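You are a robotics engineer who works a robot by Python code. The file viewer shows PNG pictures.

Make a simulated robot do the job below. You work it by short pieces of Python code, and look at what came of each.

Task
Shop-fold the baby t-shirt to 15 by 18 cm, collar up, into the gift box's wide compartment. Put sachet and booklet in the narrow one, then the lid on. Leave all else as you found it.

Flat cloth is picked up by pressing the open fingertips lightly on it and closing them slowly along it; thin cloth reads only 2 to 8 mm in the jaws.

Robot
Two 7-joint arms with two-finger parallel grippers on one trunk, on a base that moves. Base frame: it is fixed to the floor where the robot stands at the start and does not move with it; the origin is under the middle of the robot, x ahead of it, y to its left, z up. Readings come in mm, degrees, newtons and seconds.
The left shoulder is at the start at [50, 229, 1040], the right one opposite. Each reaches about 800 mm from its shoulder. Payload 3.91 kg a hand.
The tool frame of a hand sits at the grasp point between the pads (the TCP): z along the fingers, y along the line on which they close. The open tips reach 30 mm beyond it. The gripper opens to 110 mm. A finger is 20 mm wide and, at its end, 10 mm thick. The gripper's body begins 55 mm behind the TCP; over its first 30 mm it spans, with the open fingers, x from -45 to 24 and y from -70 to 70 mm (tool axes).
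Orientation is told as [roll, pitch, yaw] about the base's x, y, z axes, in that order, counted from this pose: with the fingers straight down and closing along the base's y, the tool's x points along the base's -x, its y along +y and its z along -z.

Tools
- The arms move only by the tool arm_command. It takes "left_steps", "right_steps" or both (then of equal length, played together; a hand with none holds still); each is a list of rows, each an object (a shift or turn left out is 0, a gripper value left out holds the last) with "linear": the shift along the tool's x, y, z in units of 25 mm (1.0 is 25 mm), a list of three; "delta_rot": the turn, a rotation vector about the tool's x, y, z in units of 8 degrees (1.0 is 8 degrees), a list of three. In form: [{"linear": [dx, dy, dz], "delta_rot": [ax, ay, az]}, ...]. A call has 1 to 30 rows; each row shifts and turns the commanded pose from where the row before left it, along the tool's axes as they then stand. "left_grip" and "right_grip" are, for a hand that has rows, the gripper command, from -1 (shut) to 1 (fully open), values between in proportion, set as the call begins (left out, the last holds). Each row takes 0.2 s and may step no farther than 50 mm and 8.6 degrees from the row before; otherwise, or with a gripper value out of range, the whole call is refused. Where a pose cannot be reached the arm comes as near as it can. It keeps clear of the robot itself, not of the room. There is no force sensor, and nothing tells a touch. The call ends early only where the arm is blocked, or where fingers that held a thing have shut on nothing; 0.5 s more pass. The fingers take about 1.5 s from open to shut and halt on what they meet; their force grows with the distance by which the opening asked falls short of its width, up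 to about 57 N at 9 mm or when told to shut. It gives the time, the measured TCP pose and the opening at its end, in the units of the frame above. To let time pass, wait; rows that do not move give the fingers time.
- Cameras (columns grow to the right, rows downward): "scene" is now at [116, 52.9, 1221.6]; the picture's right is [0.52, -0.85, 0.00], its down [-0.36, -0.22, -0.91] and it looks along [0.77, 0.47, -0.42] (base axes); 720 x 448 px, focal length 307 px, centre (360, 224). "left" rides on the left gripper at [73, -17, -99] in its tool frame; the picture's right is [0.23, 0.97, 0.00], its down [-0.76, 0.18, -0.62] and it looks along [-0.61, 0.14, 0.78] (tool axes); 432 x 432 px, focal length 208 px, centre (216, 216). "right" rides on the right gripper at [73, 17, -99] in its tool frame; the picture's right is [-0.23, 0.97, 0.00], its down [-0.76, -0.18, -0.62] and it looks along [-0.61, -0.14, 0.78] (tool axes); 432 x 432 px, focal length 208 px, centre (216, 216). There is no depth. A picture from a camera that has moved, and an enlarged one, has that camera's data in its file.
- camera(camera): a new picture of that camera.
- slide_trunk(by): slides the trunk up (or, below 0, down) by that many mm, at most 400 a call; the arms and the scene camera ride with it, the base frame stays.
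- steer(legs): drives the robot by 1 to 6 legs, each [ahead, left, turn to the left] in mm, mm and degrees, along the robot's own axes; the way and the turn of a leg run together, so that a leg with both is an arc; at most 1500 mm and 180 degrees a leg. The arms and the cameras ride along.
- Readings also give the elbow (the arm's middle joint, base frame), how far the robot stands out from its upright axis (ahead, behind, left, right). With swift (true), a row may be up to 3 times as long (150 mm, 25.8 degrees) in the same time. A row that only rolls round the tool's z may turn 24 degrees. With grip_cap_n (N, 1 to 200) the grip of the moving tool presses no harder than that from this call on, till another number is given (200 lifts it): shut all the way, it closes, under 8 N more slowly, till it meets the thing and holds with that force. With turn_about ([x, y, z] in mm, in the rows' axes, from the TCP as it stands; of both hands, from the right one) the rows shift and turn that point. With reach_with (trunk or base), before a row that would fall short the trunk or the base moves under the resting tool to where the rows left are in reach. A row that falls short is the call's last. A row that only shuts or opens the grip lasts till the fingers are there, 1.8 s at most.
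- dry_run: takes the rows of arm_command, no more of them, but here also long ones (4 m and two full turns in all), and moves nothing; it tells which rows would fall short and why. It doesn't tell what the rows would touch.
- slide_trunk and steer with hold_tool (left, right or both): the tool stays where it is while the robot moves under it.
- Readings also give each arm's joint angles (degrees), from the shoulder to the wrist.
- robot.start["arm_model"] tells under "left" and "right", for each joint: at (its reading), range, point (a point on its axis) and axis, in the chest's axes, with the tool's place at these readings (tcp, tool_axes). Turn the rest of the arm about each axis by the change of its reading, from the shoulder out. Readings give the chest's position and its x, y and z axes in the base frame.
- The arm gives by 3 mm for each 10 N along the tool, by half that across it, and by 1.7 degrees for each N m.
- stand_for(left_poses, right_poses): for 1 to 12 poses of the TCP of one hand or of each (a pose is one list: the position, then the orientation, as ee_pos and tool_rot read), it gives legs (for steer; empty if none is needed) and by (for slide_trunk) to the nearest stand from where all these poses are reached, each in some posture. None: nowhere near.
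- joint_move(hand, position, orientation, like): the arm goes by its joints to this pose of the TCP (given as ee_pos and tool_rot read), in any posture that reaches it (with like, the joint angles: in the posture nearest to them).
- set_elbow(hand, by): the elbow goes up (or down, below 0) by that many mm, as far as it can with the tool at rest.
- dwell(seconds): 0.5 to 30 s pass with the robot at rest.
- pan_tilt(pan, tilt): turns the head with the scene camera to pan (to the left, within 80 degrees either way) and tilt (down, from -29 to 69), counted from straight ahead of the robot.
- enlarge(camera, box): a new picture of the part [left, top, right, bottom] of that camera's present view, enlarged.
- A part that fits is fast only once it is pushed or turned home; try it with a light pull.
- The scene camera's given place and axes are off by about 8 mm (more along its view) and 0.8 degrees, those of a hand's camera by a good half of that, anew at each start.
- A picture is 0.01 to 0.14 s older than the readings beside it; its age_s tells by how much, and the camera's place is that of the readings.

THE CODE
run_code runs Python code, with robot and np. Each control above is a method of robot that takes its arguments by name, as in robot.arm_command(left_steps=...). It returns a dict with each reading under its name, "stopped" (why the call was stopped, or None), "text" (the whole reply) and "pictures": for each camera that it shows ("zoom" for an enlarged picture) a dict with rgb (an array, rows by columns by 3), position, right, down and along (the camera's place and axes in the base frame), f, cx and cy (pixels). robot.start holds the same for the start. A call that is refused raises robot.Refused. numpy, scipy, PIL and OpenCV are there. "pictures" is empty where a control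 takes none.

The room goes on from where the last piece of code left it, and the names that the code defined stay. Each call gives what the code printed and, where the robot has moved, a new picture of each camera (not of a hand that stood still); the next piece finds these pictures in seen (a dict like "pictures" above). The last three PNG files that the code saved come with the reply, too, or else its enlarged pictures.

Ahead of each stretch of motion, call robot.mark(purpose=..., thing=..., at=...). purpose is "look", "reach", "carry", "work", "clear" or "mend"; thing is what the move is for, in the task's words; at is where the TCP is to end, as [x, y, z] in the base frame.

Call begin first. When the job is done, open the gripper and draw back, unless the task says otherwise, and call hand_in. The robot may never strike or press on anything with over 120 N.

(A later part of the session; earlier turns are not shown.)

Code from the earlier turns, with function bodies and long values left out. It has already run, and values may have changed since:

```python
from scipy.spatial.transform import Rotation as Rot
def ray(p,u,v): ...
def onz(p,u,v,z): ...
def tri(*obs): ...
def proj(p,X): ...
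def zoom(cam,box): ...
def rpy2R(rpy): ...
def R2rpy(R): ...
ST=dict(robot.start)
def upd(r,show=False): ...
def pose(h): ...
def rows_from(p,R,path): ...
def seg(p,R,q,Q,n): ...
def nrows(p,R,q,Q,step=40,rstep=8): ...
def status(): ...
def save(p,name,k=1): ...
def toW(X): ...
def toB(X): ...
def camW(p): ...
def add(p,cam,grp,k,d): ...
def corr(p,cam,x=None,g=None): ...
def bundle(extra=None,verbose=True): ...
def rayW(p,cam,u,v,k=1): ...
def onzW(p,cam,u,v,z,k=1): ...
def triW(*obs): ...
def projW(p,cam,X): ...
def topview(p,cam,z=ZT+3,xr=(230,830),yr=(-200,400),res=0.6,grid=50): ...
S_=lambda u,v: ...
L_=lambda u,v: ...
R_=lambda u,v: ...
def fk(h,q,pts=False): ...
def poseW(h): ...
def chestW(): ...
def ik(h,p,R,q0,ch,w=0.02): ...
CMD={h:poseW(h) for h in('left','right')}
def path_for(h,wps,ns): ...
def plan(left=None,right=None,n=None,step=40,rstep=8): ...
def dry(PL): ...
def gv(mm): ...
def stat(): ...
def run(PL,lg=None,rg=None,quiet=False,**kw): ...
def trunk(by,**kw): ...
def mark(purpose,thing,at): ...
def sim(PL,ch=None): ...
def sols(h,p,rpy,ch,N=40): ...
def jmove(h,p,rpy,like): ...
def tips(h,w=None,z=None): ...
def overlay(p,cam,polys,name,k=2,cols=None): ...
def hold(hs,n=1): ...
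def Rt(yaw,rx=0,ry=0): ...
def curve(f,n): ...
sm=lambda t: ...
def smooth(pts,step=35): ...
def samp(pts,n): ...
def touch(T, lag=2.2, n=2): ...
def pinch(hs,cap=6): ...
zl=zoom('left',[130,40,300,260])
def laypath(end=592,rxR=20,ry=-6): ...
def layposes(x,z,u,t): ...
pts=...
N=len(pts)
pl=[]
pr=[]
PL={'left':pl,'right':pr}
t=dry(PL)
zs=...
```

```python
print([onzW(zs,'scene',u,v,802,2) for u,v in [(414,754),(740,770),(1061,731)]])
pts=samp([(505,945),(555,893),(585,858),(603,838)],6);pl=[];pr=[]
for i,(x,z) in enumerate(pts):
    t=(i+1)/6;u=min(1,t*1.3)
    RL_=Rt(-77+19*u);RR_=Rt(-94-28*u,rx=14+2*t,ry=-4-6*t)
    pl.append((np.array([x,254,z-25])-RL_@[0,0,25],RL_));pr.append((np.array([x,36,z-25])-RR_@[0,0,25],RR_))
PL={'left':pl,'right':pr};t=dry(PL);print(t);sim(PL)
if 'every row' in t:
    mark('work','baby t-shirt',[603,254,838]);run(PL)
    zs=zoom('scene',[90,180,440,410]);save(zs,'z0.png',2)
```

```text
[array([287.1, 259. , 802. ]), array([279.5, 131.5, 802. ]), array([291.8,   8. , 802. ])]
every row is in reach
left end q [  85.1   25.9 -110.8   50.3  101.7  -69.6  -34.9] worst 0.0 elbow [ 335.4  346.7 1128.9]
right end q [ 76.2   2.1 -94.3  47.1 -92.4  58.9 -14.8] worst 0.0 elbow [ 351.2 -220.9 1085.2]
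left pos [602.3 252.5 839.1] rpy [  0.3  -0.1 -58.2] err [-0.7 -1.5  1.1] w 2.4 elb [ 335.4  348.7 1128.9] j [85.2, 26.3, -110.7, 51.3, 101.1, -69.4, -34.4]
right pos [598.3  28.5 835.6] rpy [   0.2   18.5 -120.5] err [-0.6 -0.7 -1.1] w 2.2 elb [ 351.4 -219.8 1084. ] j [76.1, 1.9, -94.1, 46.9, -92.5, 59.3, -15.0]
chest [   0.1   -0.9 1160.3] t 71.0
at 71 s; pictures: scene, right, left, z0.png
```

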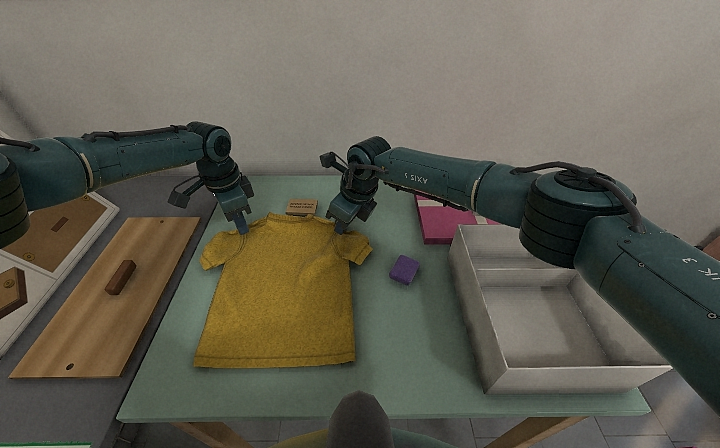

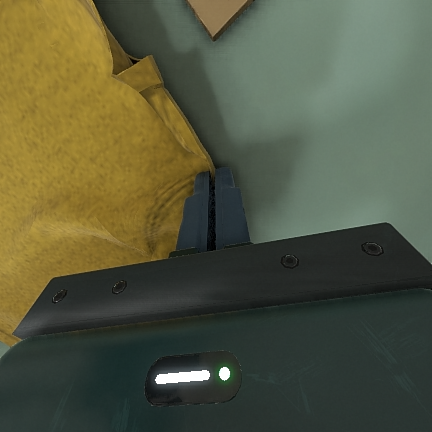

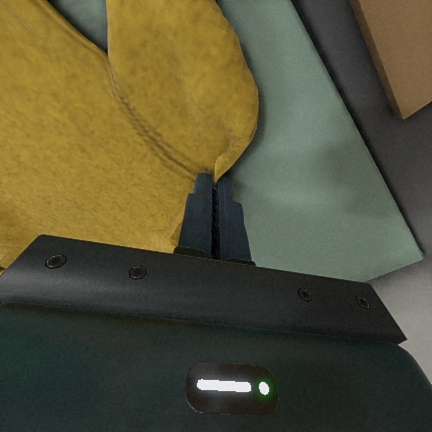

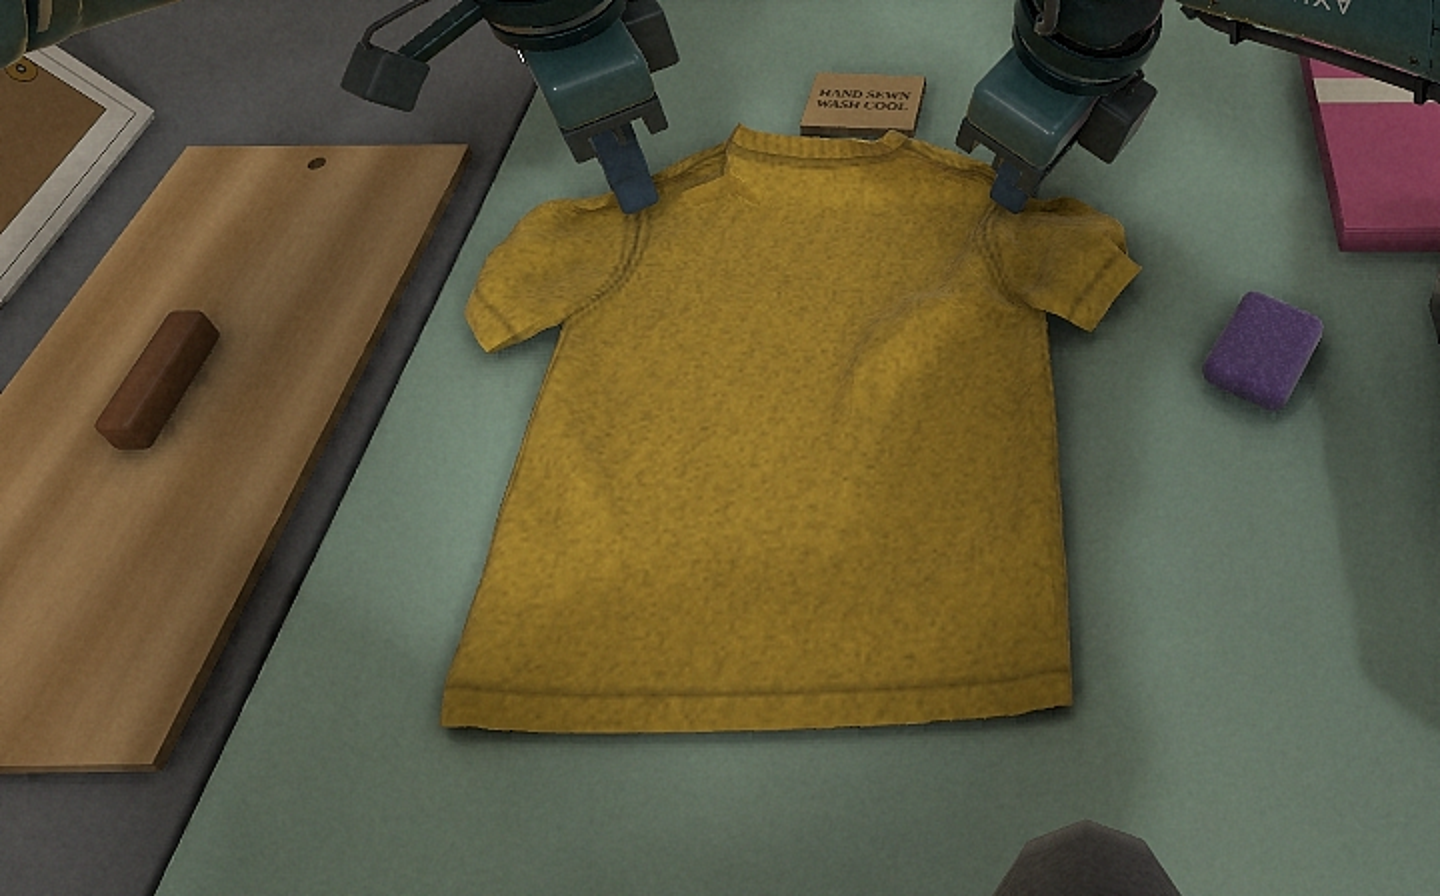

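```python
mark('clear','baby t-shirt',[590,254,910])
run(hold(['left','right'],1),lg=36,rg=36,quiet=True)
run(plan(left=[([600,254,875],Rt(-55)),([590,254,912],Rt(-48))],right=[([594,20,872],Rt(-117,rx=14,ry=-10)),([575,0,912],Rt(-110,rx=12,ry=-8))],n=[1,1]))
zs=zoom('scene',[130,180,440,390]);save(zs,'z0.png',2)
topview(zs,'scene',z=803,xr=(270,690),yr=(-110,370),res=0.45).save('z1.png')
```

```text
left pos [588.5 253.2 912.8] rpy [  0.4  -0.1 -47.9] err [-1.5 -0.8  0.8] w 36.2 elb [ 323.4  376.8 1176.2] j [94.6, 32.0, -111.3, 63.3, 101.9, -74.8, -18.8]
right pos [574.1  -1.2 911.5] rpy [   3.7   14.1 -108.8] err [-0.9 -1.2 -0.5] w 36.2 elb [ 356.1 -270.8 1132.1] j [84.8, 11.2, -94.2, 65.0, -91.9, 68.6, -16.8]
chest [   0.3   -0.8 1161.3] t 73.2
at 73 s; pictures: scene, right, left, z0.png, z1.png
```

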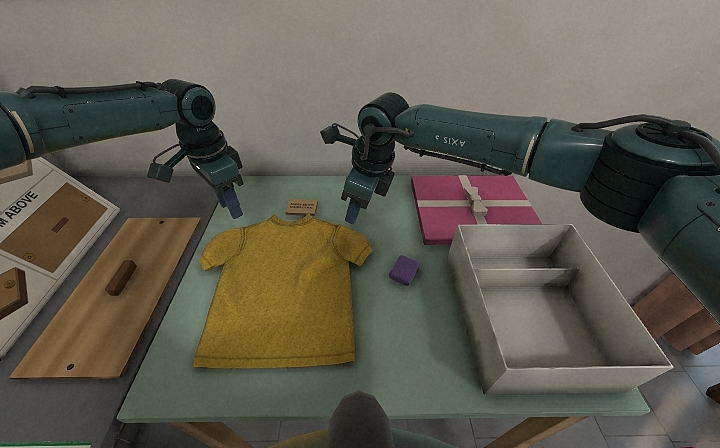

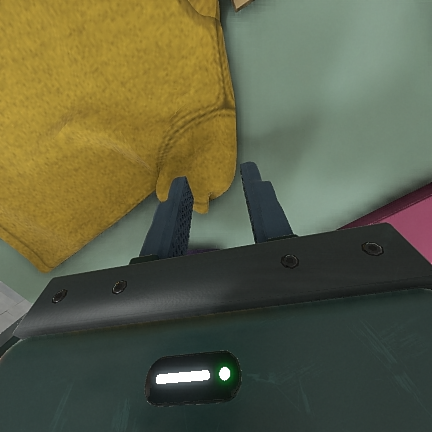

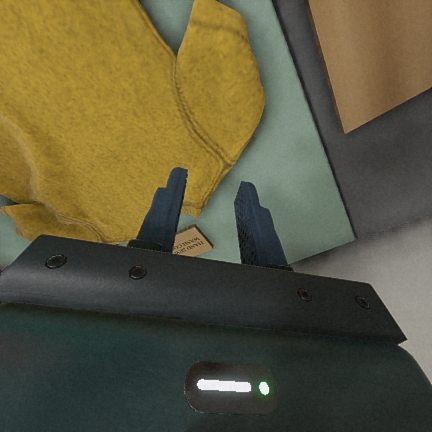

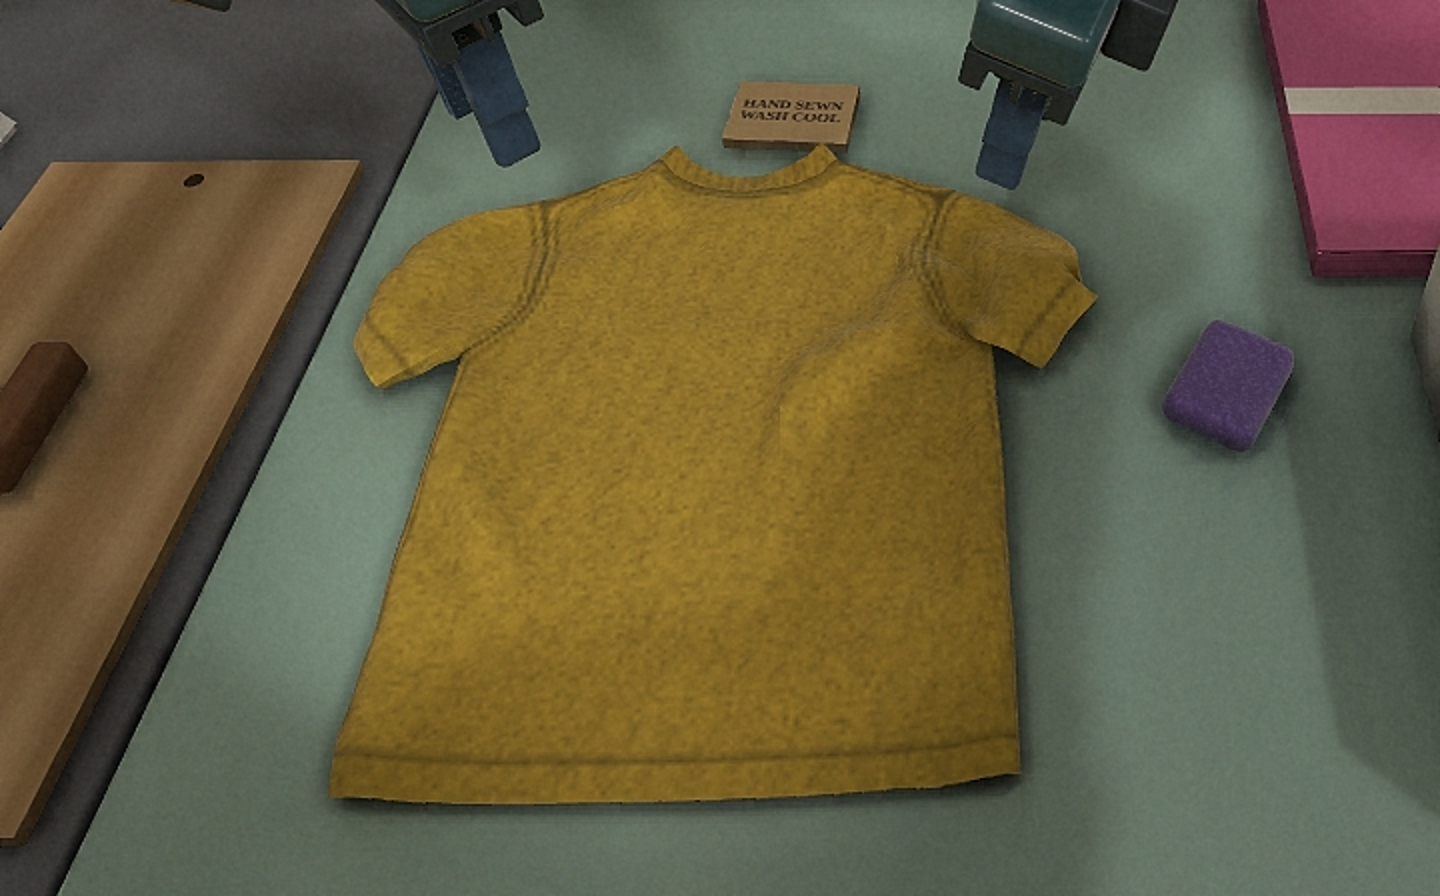

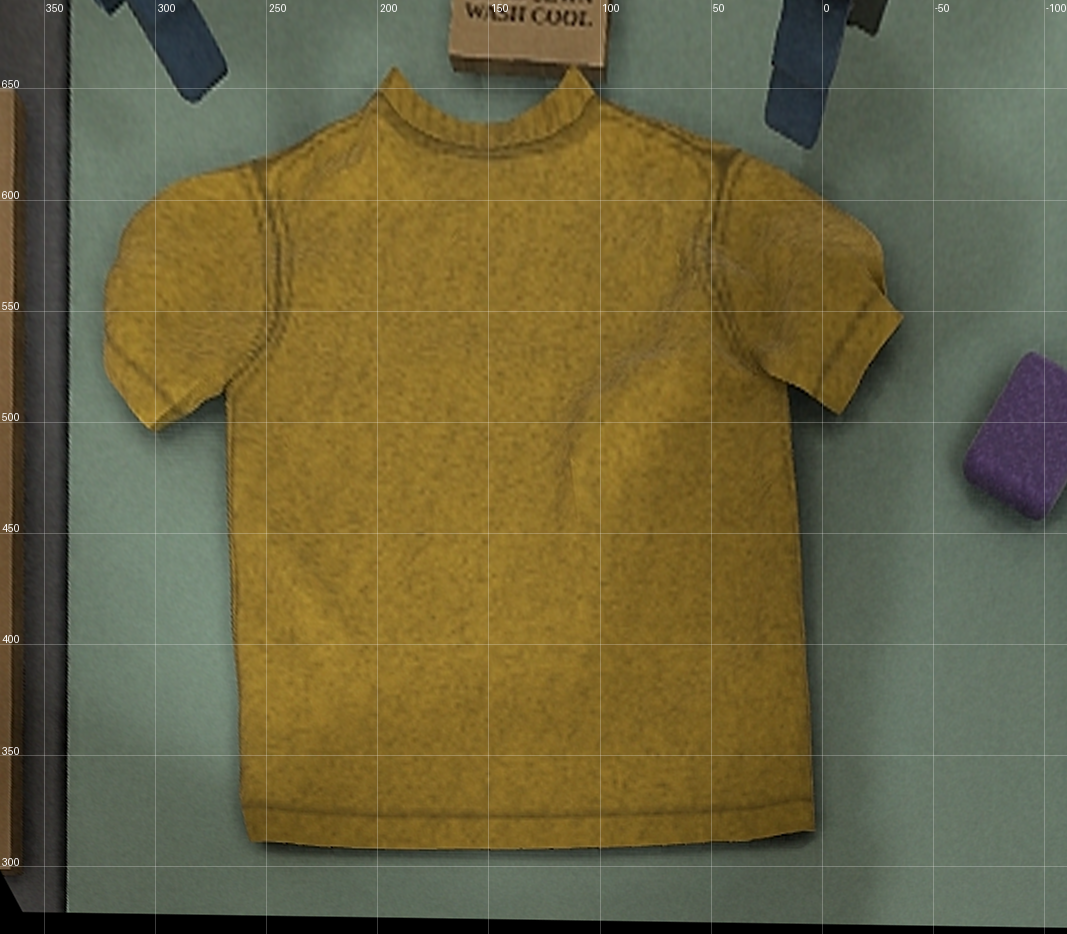

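```python
def blend(h,q,Q,n,t0=0,t1=1,zpow=1,lift=0):
    p,R=CMD[h];rv=Rot.from_matrix(R.T@Q).as_rotvec();q=np.array(q,float);out=[]
    for t in np.arange(1,n+1)/n:
        u=np.clip((t-t0)/(t1-t0),0,1);w=np.array([u,u,u**zpow])
        out.append((p+(q-p)*w+[0,0,lift*np.sin(np.pi*u)],R@Rot.from_rotvec(rv*t).as_matrix()))
    return out
PL={'left':blend('left',[562,-20,868],Rt(3),14,t0=.3,zpow=3),'right':blend('right',[327,10,855],Rt(3),14,t1=.85,zpow=4)}
t=dry(PL);print(t);sim(PL)
if 'every row' in t:
    mark('reach','baby t-shirt',[562,-20,832]);run(PL,lg=42,rg=40)
    zl=zoom('left',[90,70,330,310]);zr=zoom('right',[100,70,340,310])
    overlay(zl,'left',tips('left')+tips('left',z=802),'z0.png',cols=['red']*2+['cyan']*2)
    overlay(zr,'right',tips('right')+tips('right',z=802),'z1.png',cols=['red']*2+['cyan']*2)
```

```text
every row is in reach
left end q [  87.9   -4.9 -112.6   45.4  104.6  -72.7   51.6] worst 0.0 elbow [ 357.   183.1 1142.3]
right end q [  86.    12.  -108.2  109.7 -100.4   73.5  -83.2] worst 0.0 elbow [ 356.2 -275.8 1133.8]
left pos [561.7 -21.2 868.3] rpy [ 0.2 -0.1  3.1] err [-0.3 -1.2  0.3] w 42.2 elb [ 357.3  181.2 1145. ] j [89.1, -5.2, -114.3, 45.9, 106.4, -72.3, 52.0]
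right pos [326.    9.4 854. ] rpy [0.1 0.1 3.1] err [-1.  -0.6 -1. ] w 40.3 elb [ 356.6 -275.5 1136.9] j [87.2, 11.9, -109.0, 110.1, -99.6, 72.6, -83.1]
chest [   0.5   -0.7 1158. ] t 76.4
at 76 s; pictures: scene, right, left, z0.png, z1.png
```

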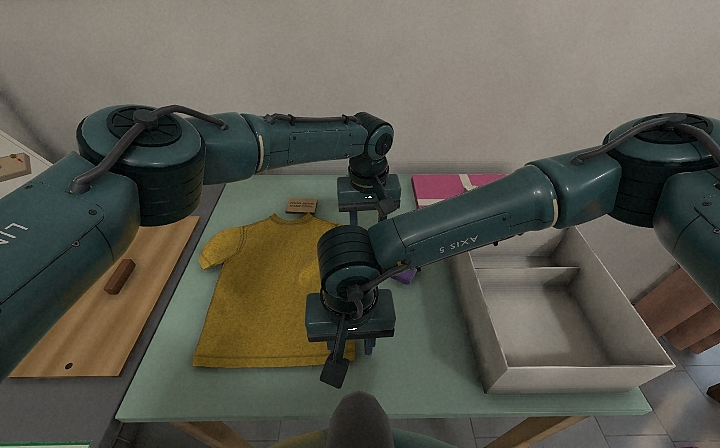

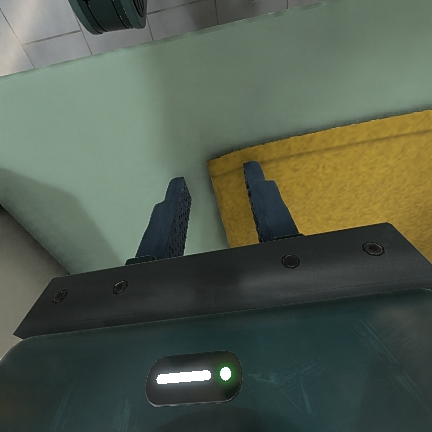

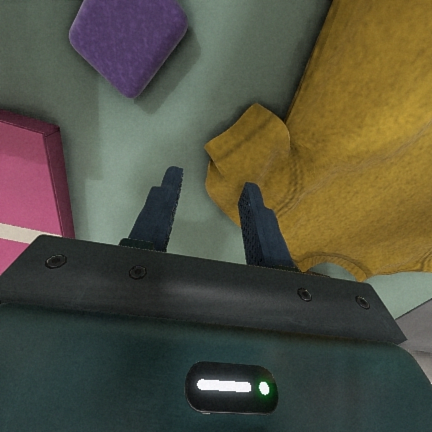

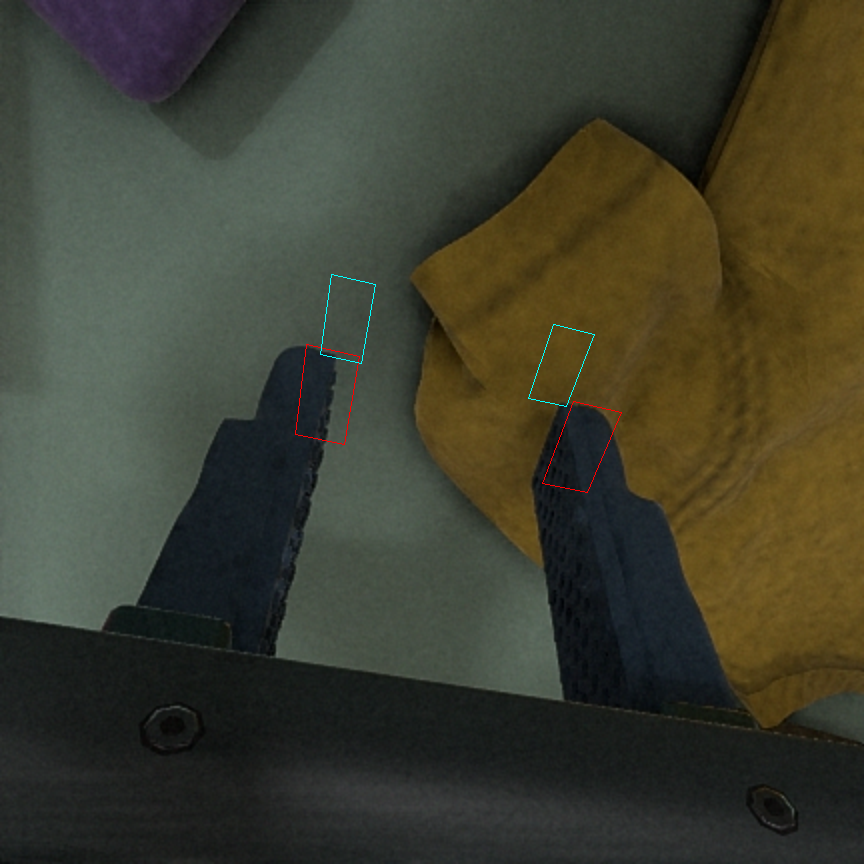

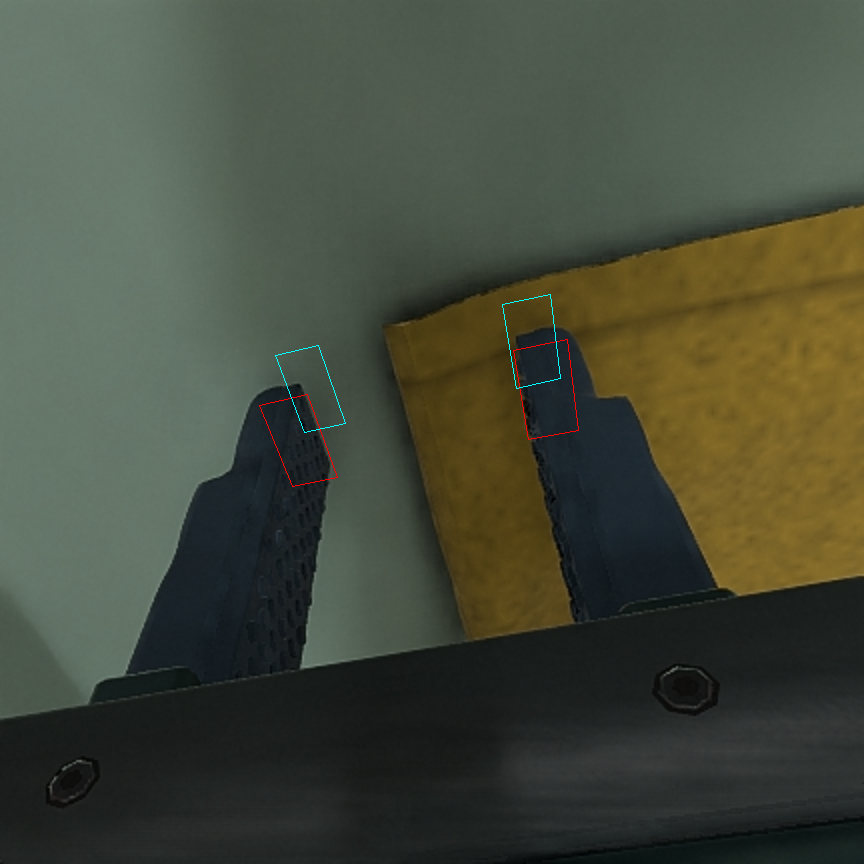

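```python
print(triW((zs,'scene',1097,297,2),(zl,'left',412,277,2)),triW((zs,'scene',1043,368,2),(zl,'left',600,118,2)),triW((zs,'scene',1019,773,2),(zr,'right',385,325,2)))
touch({'left':((560,-21),831,Rt(3)),'right':((330,9),828.5,Rt(3))})
pinch(['left','right'])
zl=zoom('left',[90,70,330,310]);zr=zoom('right',[100,70,340,310]);save(zl,'z0.png',1);save(zr,'z1.png',1)
```

```text
(array([549.2, -35.6, 800.7]), [0.7, 0.7]) (array([507.7,  -7.5, 798.4]), [1.1, 1.1]) (array([317.5,   3.7, 797.9]), [0.7, 0.7])
lag {'left': np.float64(2.4), 'right': np.float64(2.5)} {'left': np.float64(833.4), 'right': np.float64(831.0)}
left pos [559.7 -21.7 833.4] rpy [ 0.1 -0.3  2.9] err [-0.3 -0.7  2.4] w 6.0 elb [ 354.3  174.8 1121. ] j [84.5, -6.4, -114.4, 42.6, 103.9, -70.0, 50.8]
right pos [329.1   9.7 831.2] rpy [ 0.3 -0.3  3.1] err [-0.9  0.7  2.7] w 3.6 elb [ 355.5 -272.9 1123.1] j [84.7, 11.4, -110.9, 107.8, -102.5, 70.6, -83.7]
chest [  -0.6   -0.8 1158.1] t 79.9
at 80 s; pictures: scene, right, left, z0.png, z1.png
```

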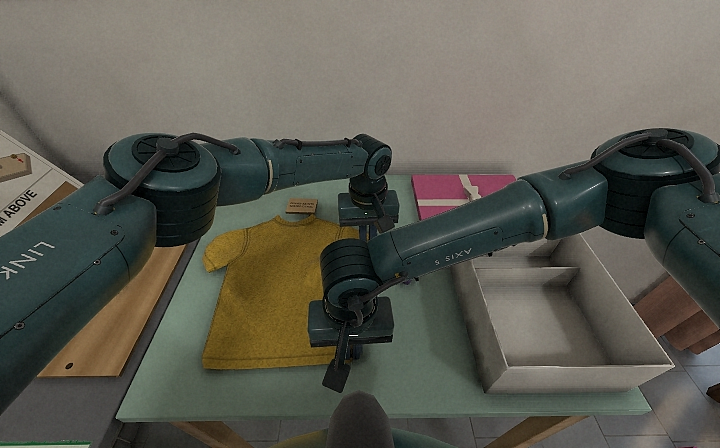

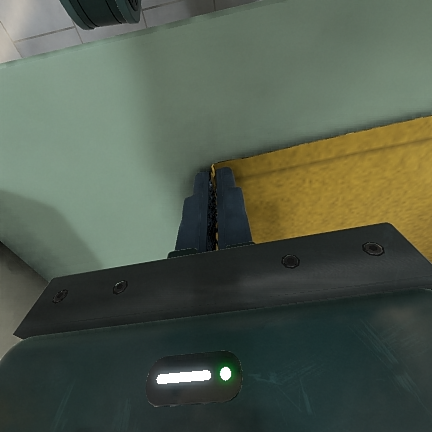

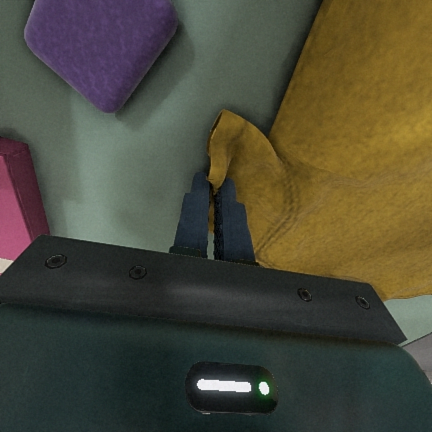

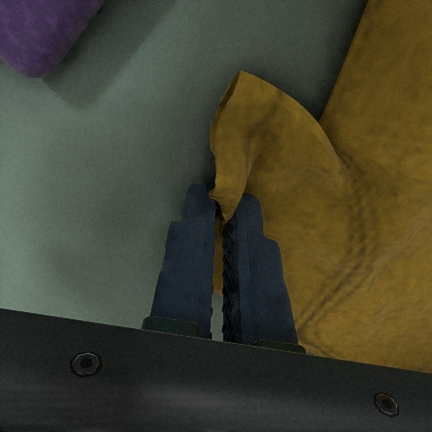

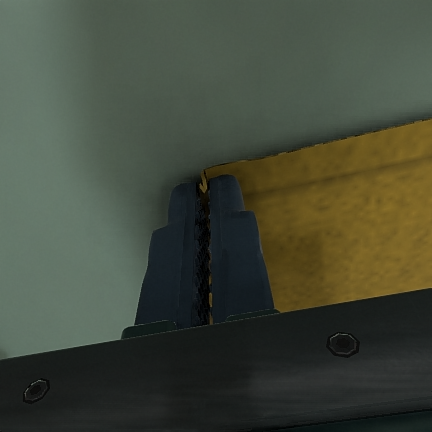

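```python
zs=zoom('scene',[150,190,420,390])
topview(zs,'scene',z=802,xr=(270,690),yr=(-70,350),res=0.45).save('z1.png')
```

```text
at 80 s; pictures: z1.png
```

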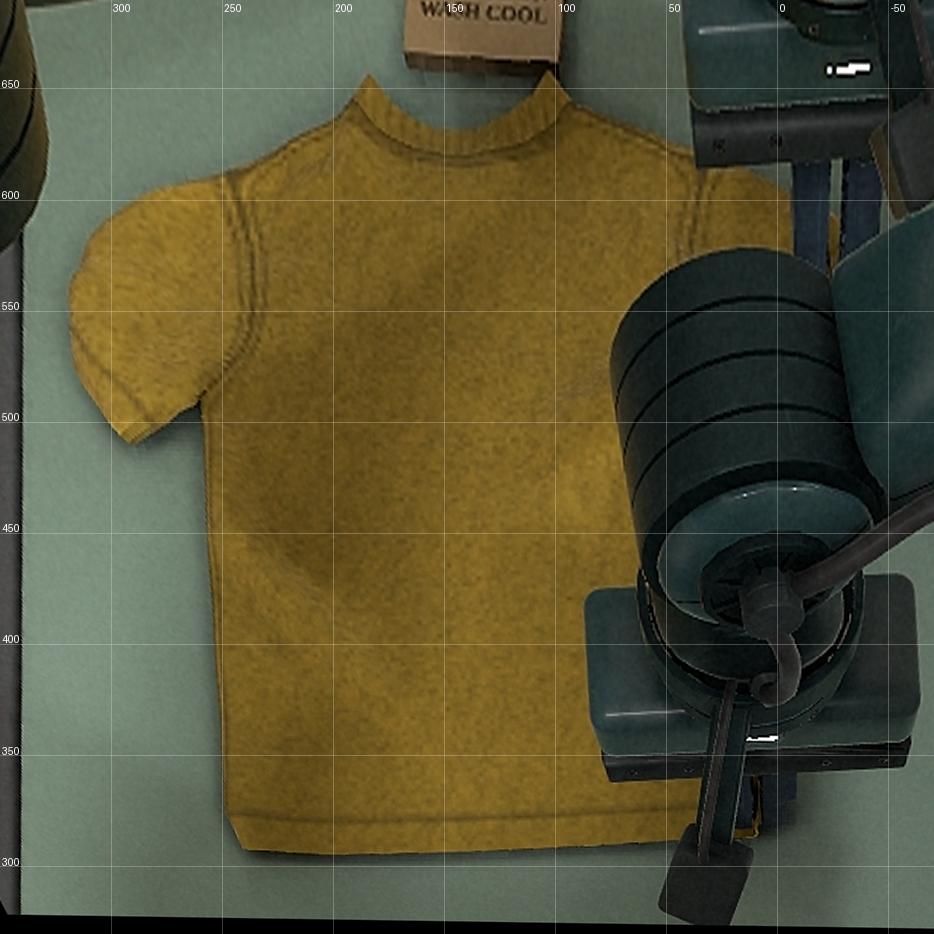

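```python
def arc(h,end,H,n,Rend=None,tipoff=27):
    p,R=CMD[h];p=poseW(h)[0]*[0,0,1]+p*[1,1,0];tip0=p+R@[0,0,tipoff];Rend=R if Rend is None else Rend
    tip1=np.array(end,float)+[0,0,-tipoff];rv=Rot.from_matrix(R.T@Rend).as_rotvec();out=[]
    for t in np.arange(1,n+1)/n:
        u=(1-np.cos(np.pi*t))/2*0.75+0.25*t;Q=R@Rot.from_rotvec(rv*sm((t-.25)/.75)).as_matrix()
        tip=tip0+(tip1-tip0)*u+[0,0,H*np.sin(np.pi*t)];out.append((tip-Q@[0,0,tipoff],Q))
    return out
PL={'left':arc('left',[550,137,846],60,12,Rt(4,rx=-15)),'right':arc('right',[326,76,840],25,12,Rt(4,rx=-20))}
t=dry(PL);print(t);sim(PL)
if 'every row' in t:
    mark('work','baby t-shirt',[550,144,845]);run(PL,lg=0,rg=0,grip_cap_n=30)
    zs=zoom('scene',[150,190,420,390]);topview(zs,'scene',z=806,xr=(270,690),yr=(-70,350),res=0.45).save('z0.png')
    zl=zoom('left',[40,0,330,290]);zr=zoom('right',[100,70,340,310]);save(zl,'z1.png',2);save(zr,'z2.png',2)
```

```text
every row is in reach
left end q [  86.9   29.5 -110.    71.6  107.4  -59.2   40. ] worst 0.0 elbow [ 327.7  364.6 1136.1]
right end q [  84.5  -15.2 -111.4   80.7  -89.7   89.3  -87.2] worst 0.0 elbow [ 341.7 -130.7 1122.8]
left pos [549.5 143.5 845.3] rpy [-15.1   0.9   3.8] err [-0.5 -0.5  0.2] w 3.6 elb [ 328.8  364.7 1140.1] j [87.1, 29.6, -110.9, 72.0, 107.7, -58.3, 40.0]
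right pos [325.   85.1 838.3] rpy [-20.    1.3   3.6] err [-1.  -0.1 -0.1] w 3.4 elb [ 341.8 -130.8 1124.1] j [84.2, -15.3, -111.7, 80.8, -90.0, 89.1, -86.8]
chest [   0.1   -0.7 1160.9] t 82.7
at 83 s; pictures: scene, right, left, z0.png, z1.png, z2.png
```

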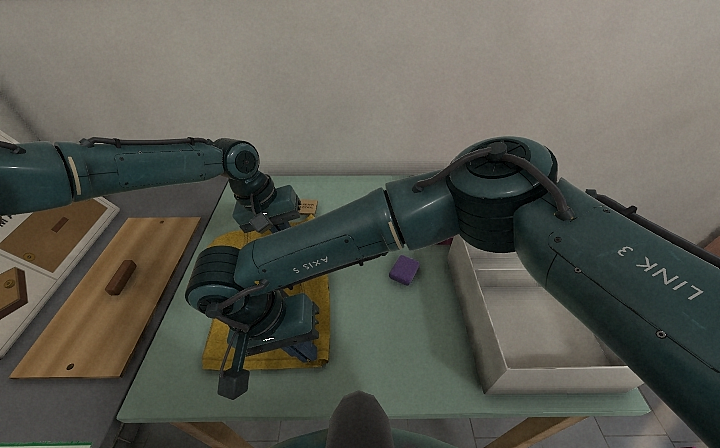

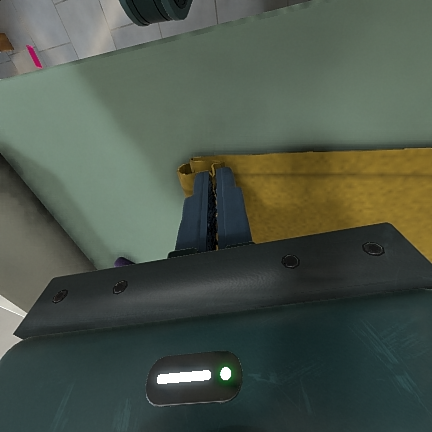

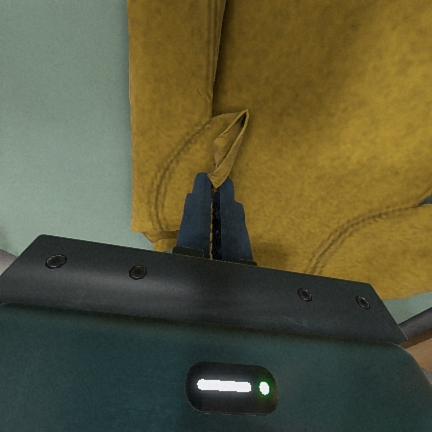

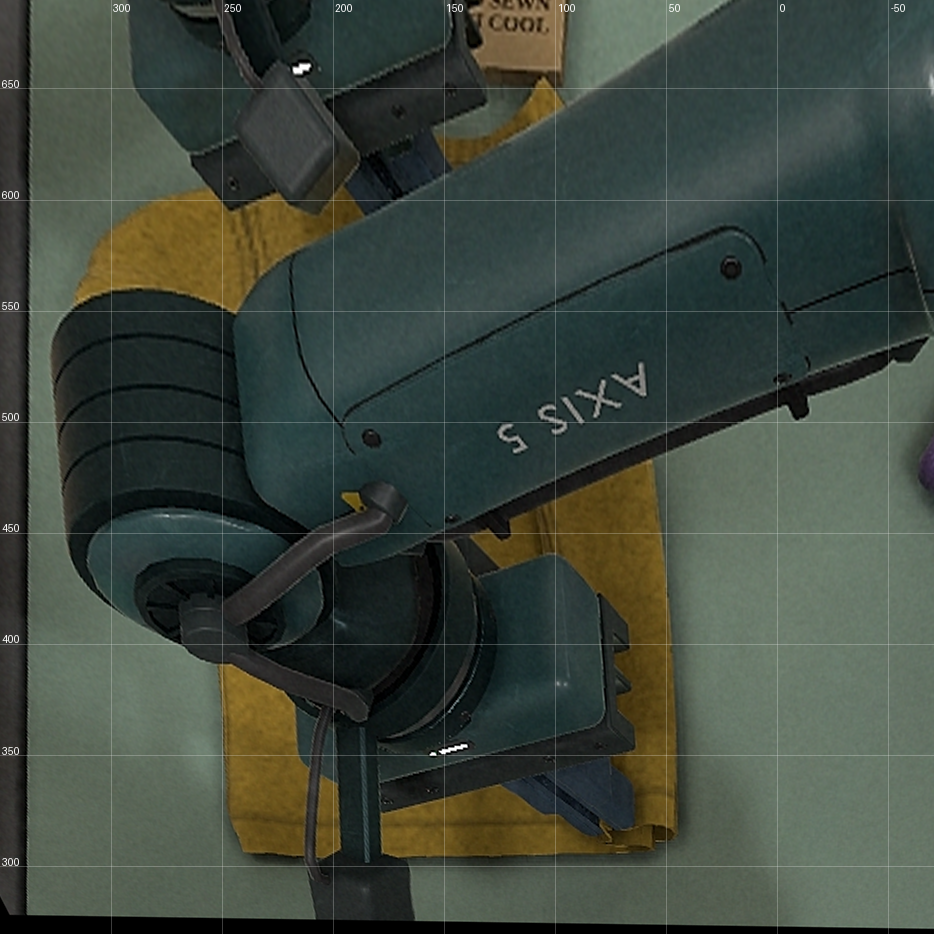

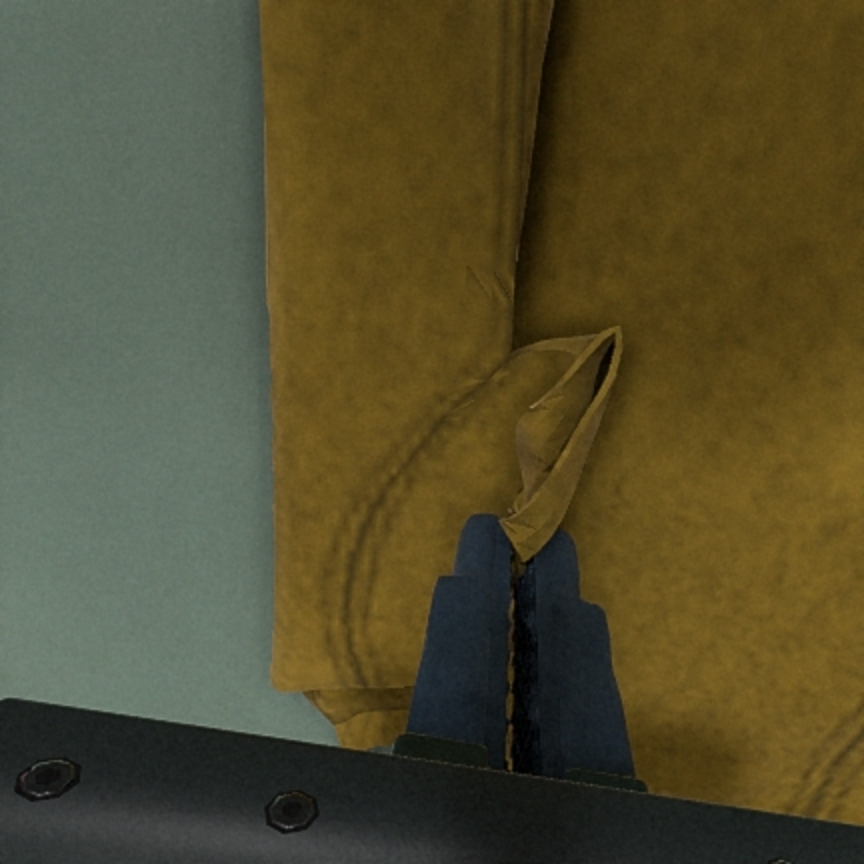

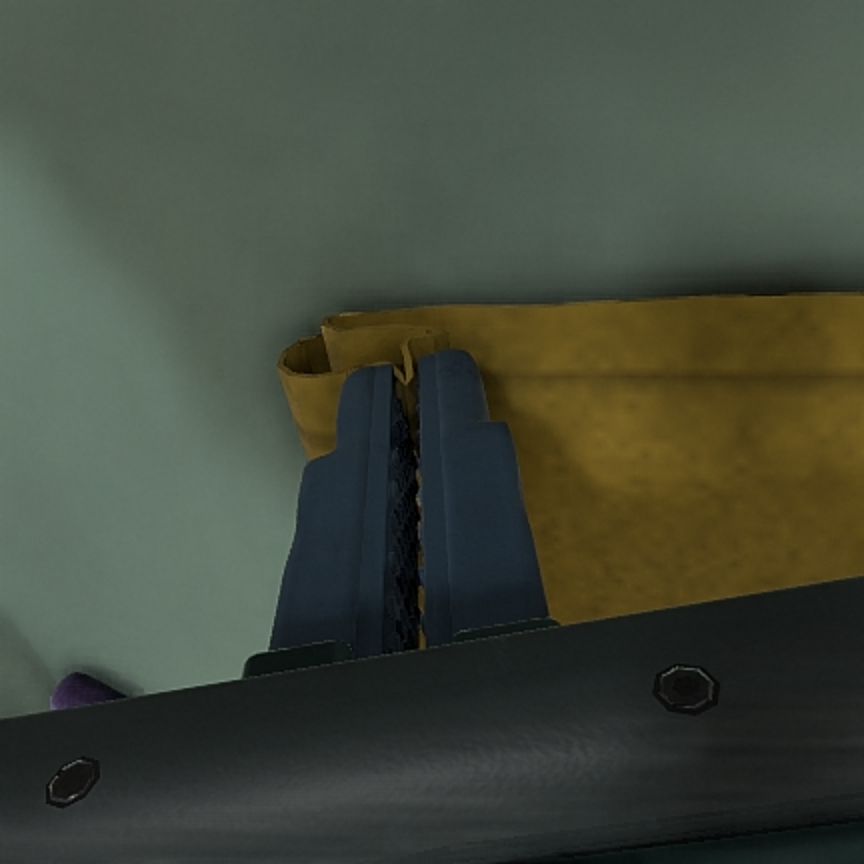

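```python
print([onzW(zl,'left',u,v,805,2) for u,v in [(260,5),(268,300),(274,500),(272,688),(548,5),(514,300)]])
mark('clear','baby t-shirt',[555,190,900])
run(hold(['left','right'],1),lg=24,rg=24,quiet=True)
pL,RL=CMD['left'];pR,RR=CMD['right']
PL=plan(left=[(pL+[0,16,14],RL),([556,205,895],Rt(4,rx=-4))],right=[(pR+[0,16,10],RR),([326,135,885],Rt(4,rx=-6))],n=[2,2])
run(PL,lg=40,rg=36)
zs=zoom('scene',[150,190,420,390]);topview(zs,'scene',z=806,xr=(270,690),yr=(-70,350),res=0.45).save('z0.png')
zl=zoom('left',[0,0,330,290]);zr=zoom('right',[60,50,320,310]);save(zl,'z1.png',2);save(zr,'z2.png',2)
```

```text
[array([470.3,  53.7, 805. ]), array([519.1,  58. , 805. ]), array([569.3,  62.6, 805. ]), array([641.9,  66.2, 805. ]), array([456.4, 106.3, 805. ]), array([499.9, 113.7, 805. ])]
left pos [555.2 204.6 895.5] rpy [-4.1 -0.1  4.1] err [-0.8 -0.4  0.5] w 39.6 elb [ 320.   382.3 1176.2] j [95.0, 33.3, -113.1, 74.7, 103.0, -68.8, 42.0]
right pos [324.5 134.8 883.1] rpy [-6.2  0.4  3.8] err [-1.5 -0.2 -1.9] w 36.5 elb [ 345.5 -136.2 1139.8] j [86.9, -13.9, -103.6, 83.7, -90.7, 83.1, -86.0]
chest [   0.2   -0.7 1160.8] t 85.3
at 85 s; pictures: scene, right, left, z0.png, z1.png, z2.png
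```

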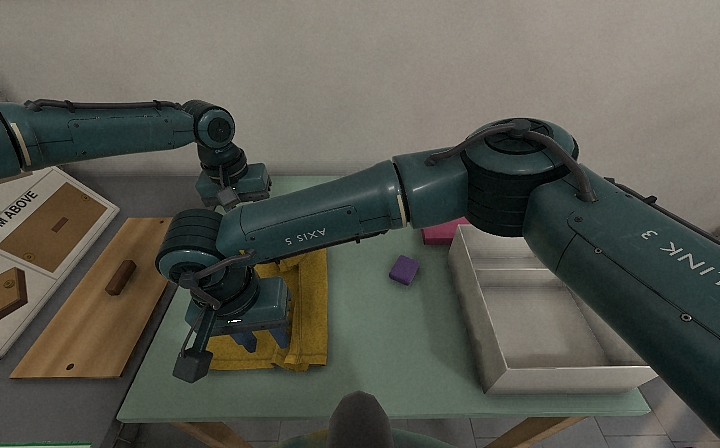

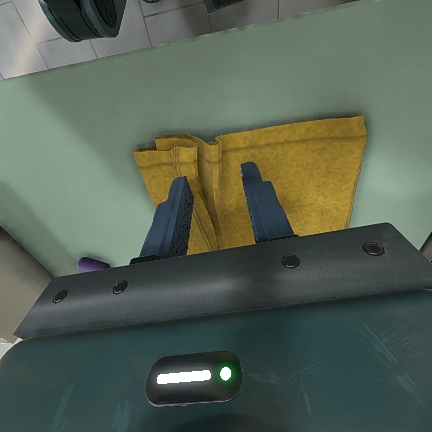

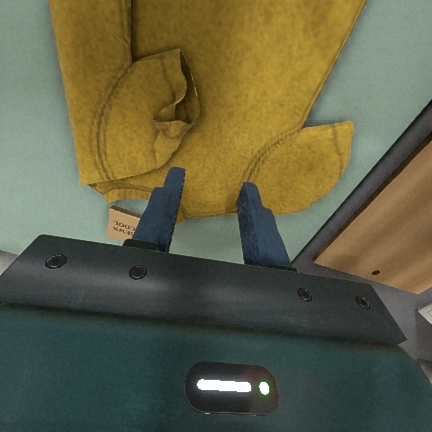

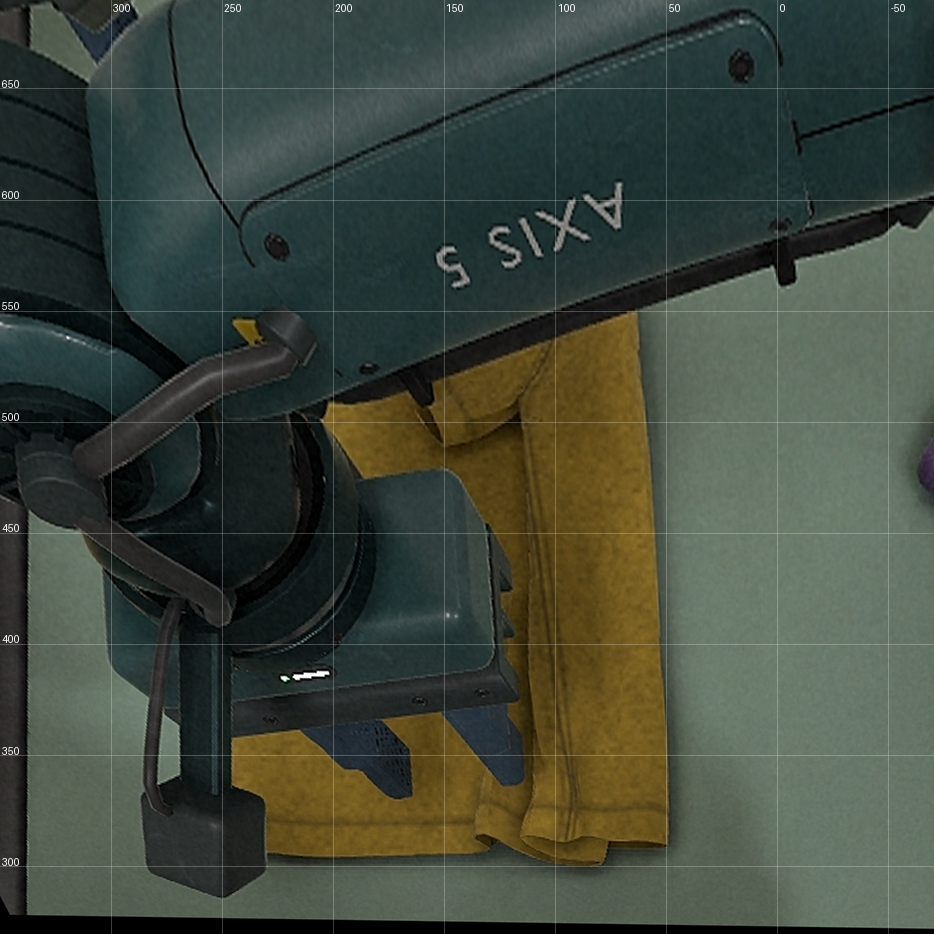

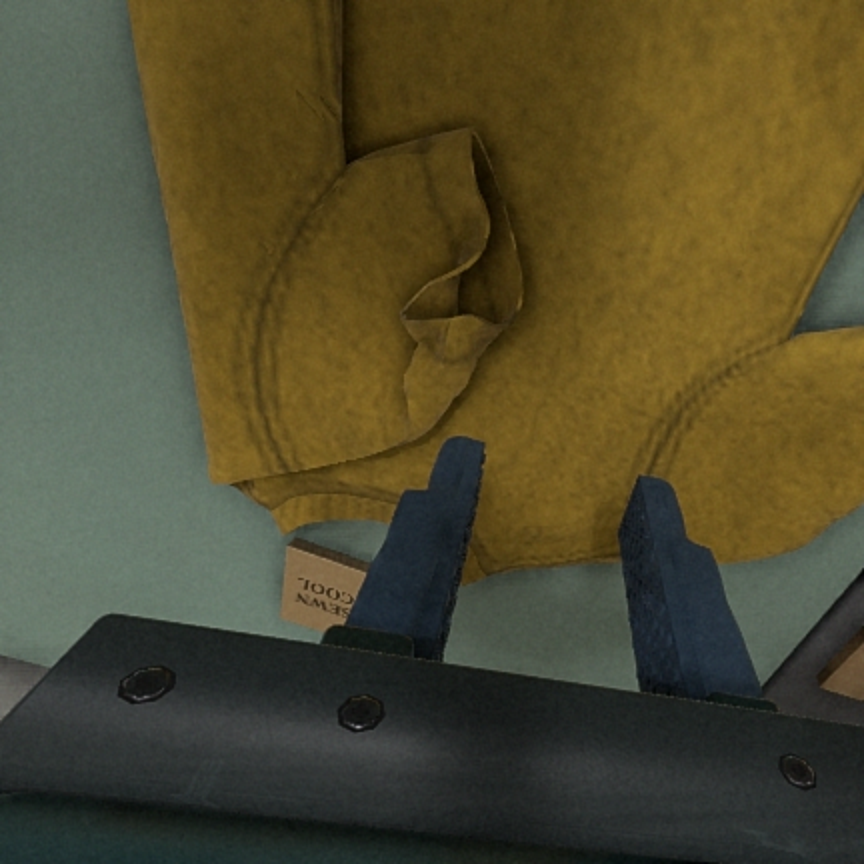

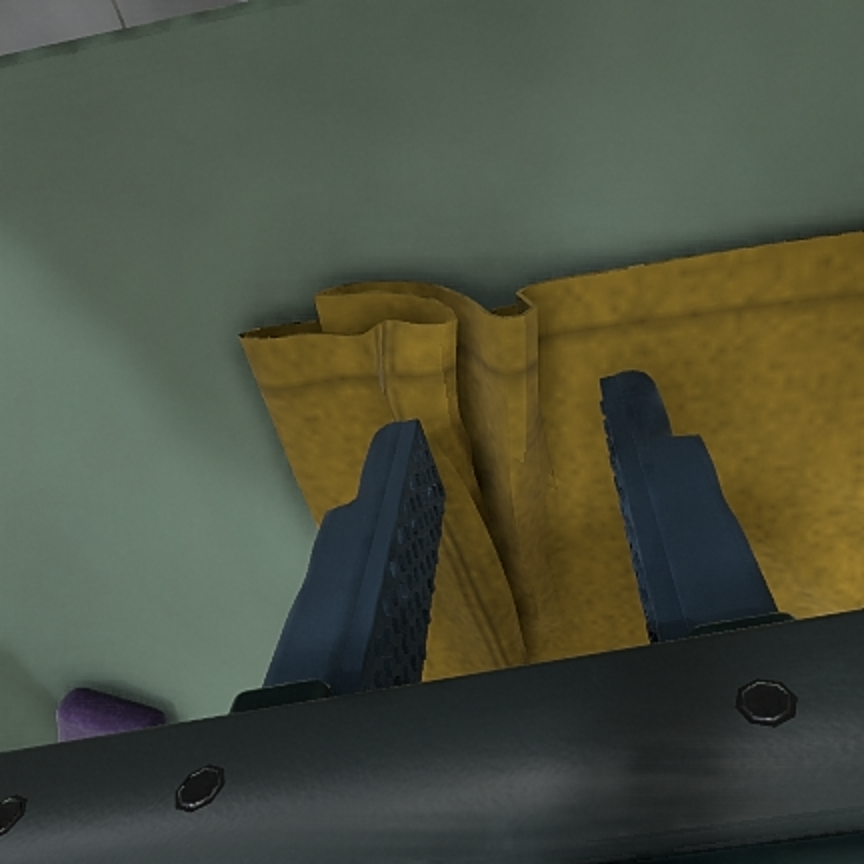

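```python
Lq=robot.camera(camera='left')['pictures']['left'];Rq=robot.camera(camera='right')['pictures']['right']
print([onzW(Lq,'left',u,v,806) for u,v in [(352,121),(353,140),(346,165),(334,190),(310,207),(80,183)]])
print([onzW(Rq,'right',u,v,802) for u,v in [(363,116),(367,128),(360,175),(351,222),(132,151)]])
PL={'left':blend('left',[546,312,866],Rt(4),5,zpow=2),'right':blend('right',[330,243,855],Rt(4),5,zpow=2)}
t=dry(PL);print(t);sim(PL)
if 'every row' in t:
    mark('reach','baby t-shirt',[546,312,832]);run(PL,lg=42,rg=36)
    zl=zoom('left',[90,70,330,310]);zr=zoom('right',[100,70,340,310])
    overlay(zl,'left',tips('left')+tips('left',z=802),'z0.png',cols=['red']*2+['cyan']*2)
    overlay(zr,'right',tips('right')+tips('right',z=802),'z1.png',cols=['red']*2+['cyan']*2)
```

```text
[array([492. , 295.1, 806. ]), array([504.6, 306.1, 806. ]), array([525.6, 315.4, 806. ]), array([551.7, 321.8, 806. ]), array([577.9, 311.4, 806. ]), array([634.6,  66.7, 806. ])]
[array([306. , 241.7, 802. ]), array([315.4, 246.8, 802. ]), array([356.8, 251.9, 802. ]), array([412.8, 256.8, 802. ]), array([310.,  49., 802.])]
right hand would fall short: row 4, 5 (row 4: joint 2 at its end (1 is at the shoulder); short by 17.0 mm and 1.0 degrees; no clear posture reaches the last pose from here; it does with the base 71.0 mm ahead and 71.0 to the left; it does with the tool turned by [14.0, 6.0, 0.0] degrees about the base axes; with reach_with the robot looks for a place from which the rows are in reach)
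left end q [  93.4   42.7 -116.4   73.2   99.9  -67.8   31.9] worst 0.0 elbow [ 290.3  425.3 1166.2]
right end q [  67.3  -23.   -90.    66.4 -113.1   84.2  -94.5] worst 16.4 elbow [ 306.2  -90.1 1053.6]
at 85 s; pictures: scene
```

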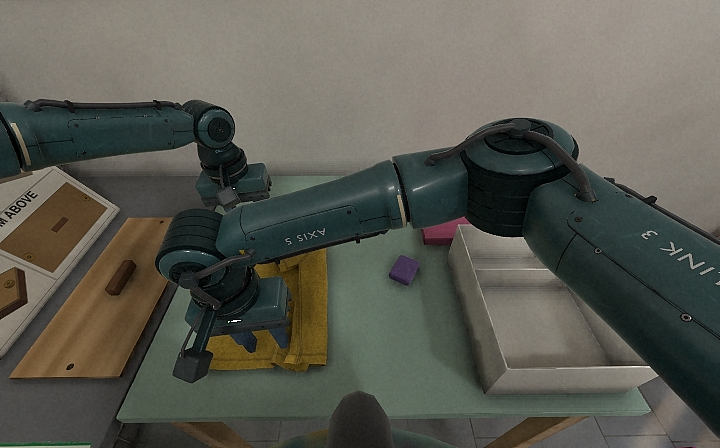

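```python
def steer(legs,**kw):
    r=upd(robot.steer(legs=legs,**kw))
    for h in CMD: CMD[h]=poseW(h)
    return r
mark('reach','baby t-shirt',[546,312,866])
r=steer([[50,18,13]]);stat();print(ST['robot x, y, heading'],ST['chest axes'])
PL={'left':blend('left',[546,312,866],Rt(4),3,zpow=2),'right':blend('right',[330,243,855],Rt(4),3,zpow=2)}
t=dry(PL);print(t)
if 'every row' in t:
    run(PL,lg=42,rg=36)
    zl=zoom('left',[90,70,330,310]);zr=zoom('right',[100,70,340,310])
    overlay(zl,'left',tips('left')+tips('left',z=802),'z0.png',cols=['red']*2+['cyan']*2)
    overlay(zr,'right',tips('right')+tips('right',z=802),'z1.png',cols=['red']*2+['cyan']*2)
```

```text
left pos [544.1 346.6 894.9] rpy [-4.2  0.  17. ] err [0. 0. 0.] w 39.6 elb [ 274.8  467.9 1175.8] j [94.9, 33.3, -113.1, 74.7, 103.0, -68.8, 42.0]
right pos [335.4 227.2 883.3] rpy [-6.2  0.4 16.7] err [0. 0. 0.] w 36.5 elb [ 416.5  -32.7 1140.2] j [87.0, -13.8, -103.5, 83.7, -90.7, 83.1, -86.1]
chest [  48.8   23.3 1160.8] t 86.8
[307.6, 197.5, 30.4] [[0.8616, 0.5076, -0.0002], [-0.5076, 0.8616, -0.0002], [0.0001, 0.0003, 1.0]]
every row is in reach
left pos [546.4 312.4 866.3] rpy [0.  0.2 4.1] err [0.4 0.4 0.3] w 42.7 elb [ 296.8  442.  1162.1] j [92.0, 26.9, -113.8, 73.1, 98.9, -68.8, 35.4]
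right pos [329.7 242.8 855.6] rpy [0. 0. 4.] err [-0.3 -0.2  0.6] w 36.5 elb [ 415.3  -35.7 1119.8] j [83.1, -13.3, -104.9, 83.3, -95.3, 76.0, -73.0]
chest [  48.9   23.1 1160.8] t 88.4
at 88 s; pictures: scene, right, left, z0.png, z1.png
```

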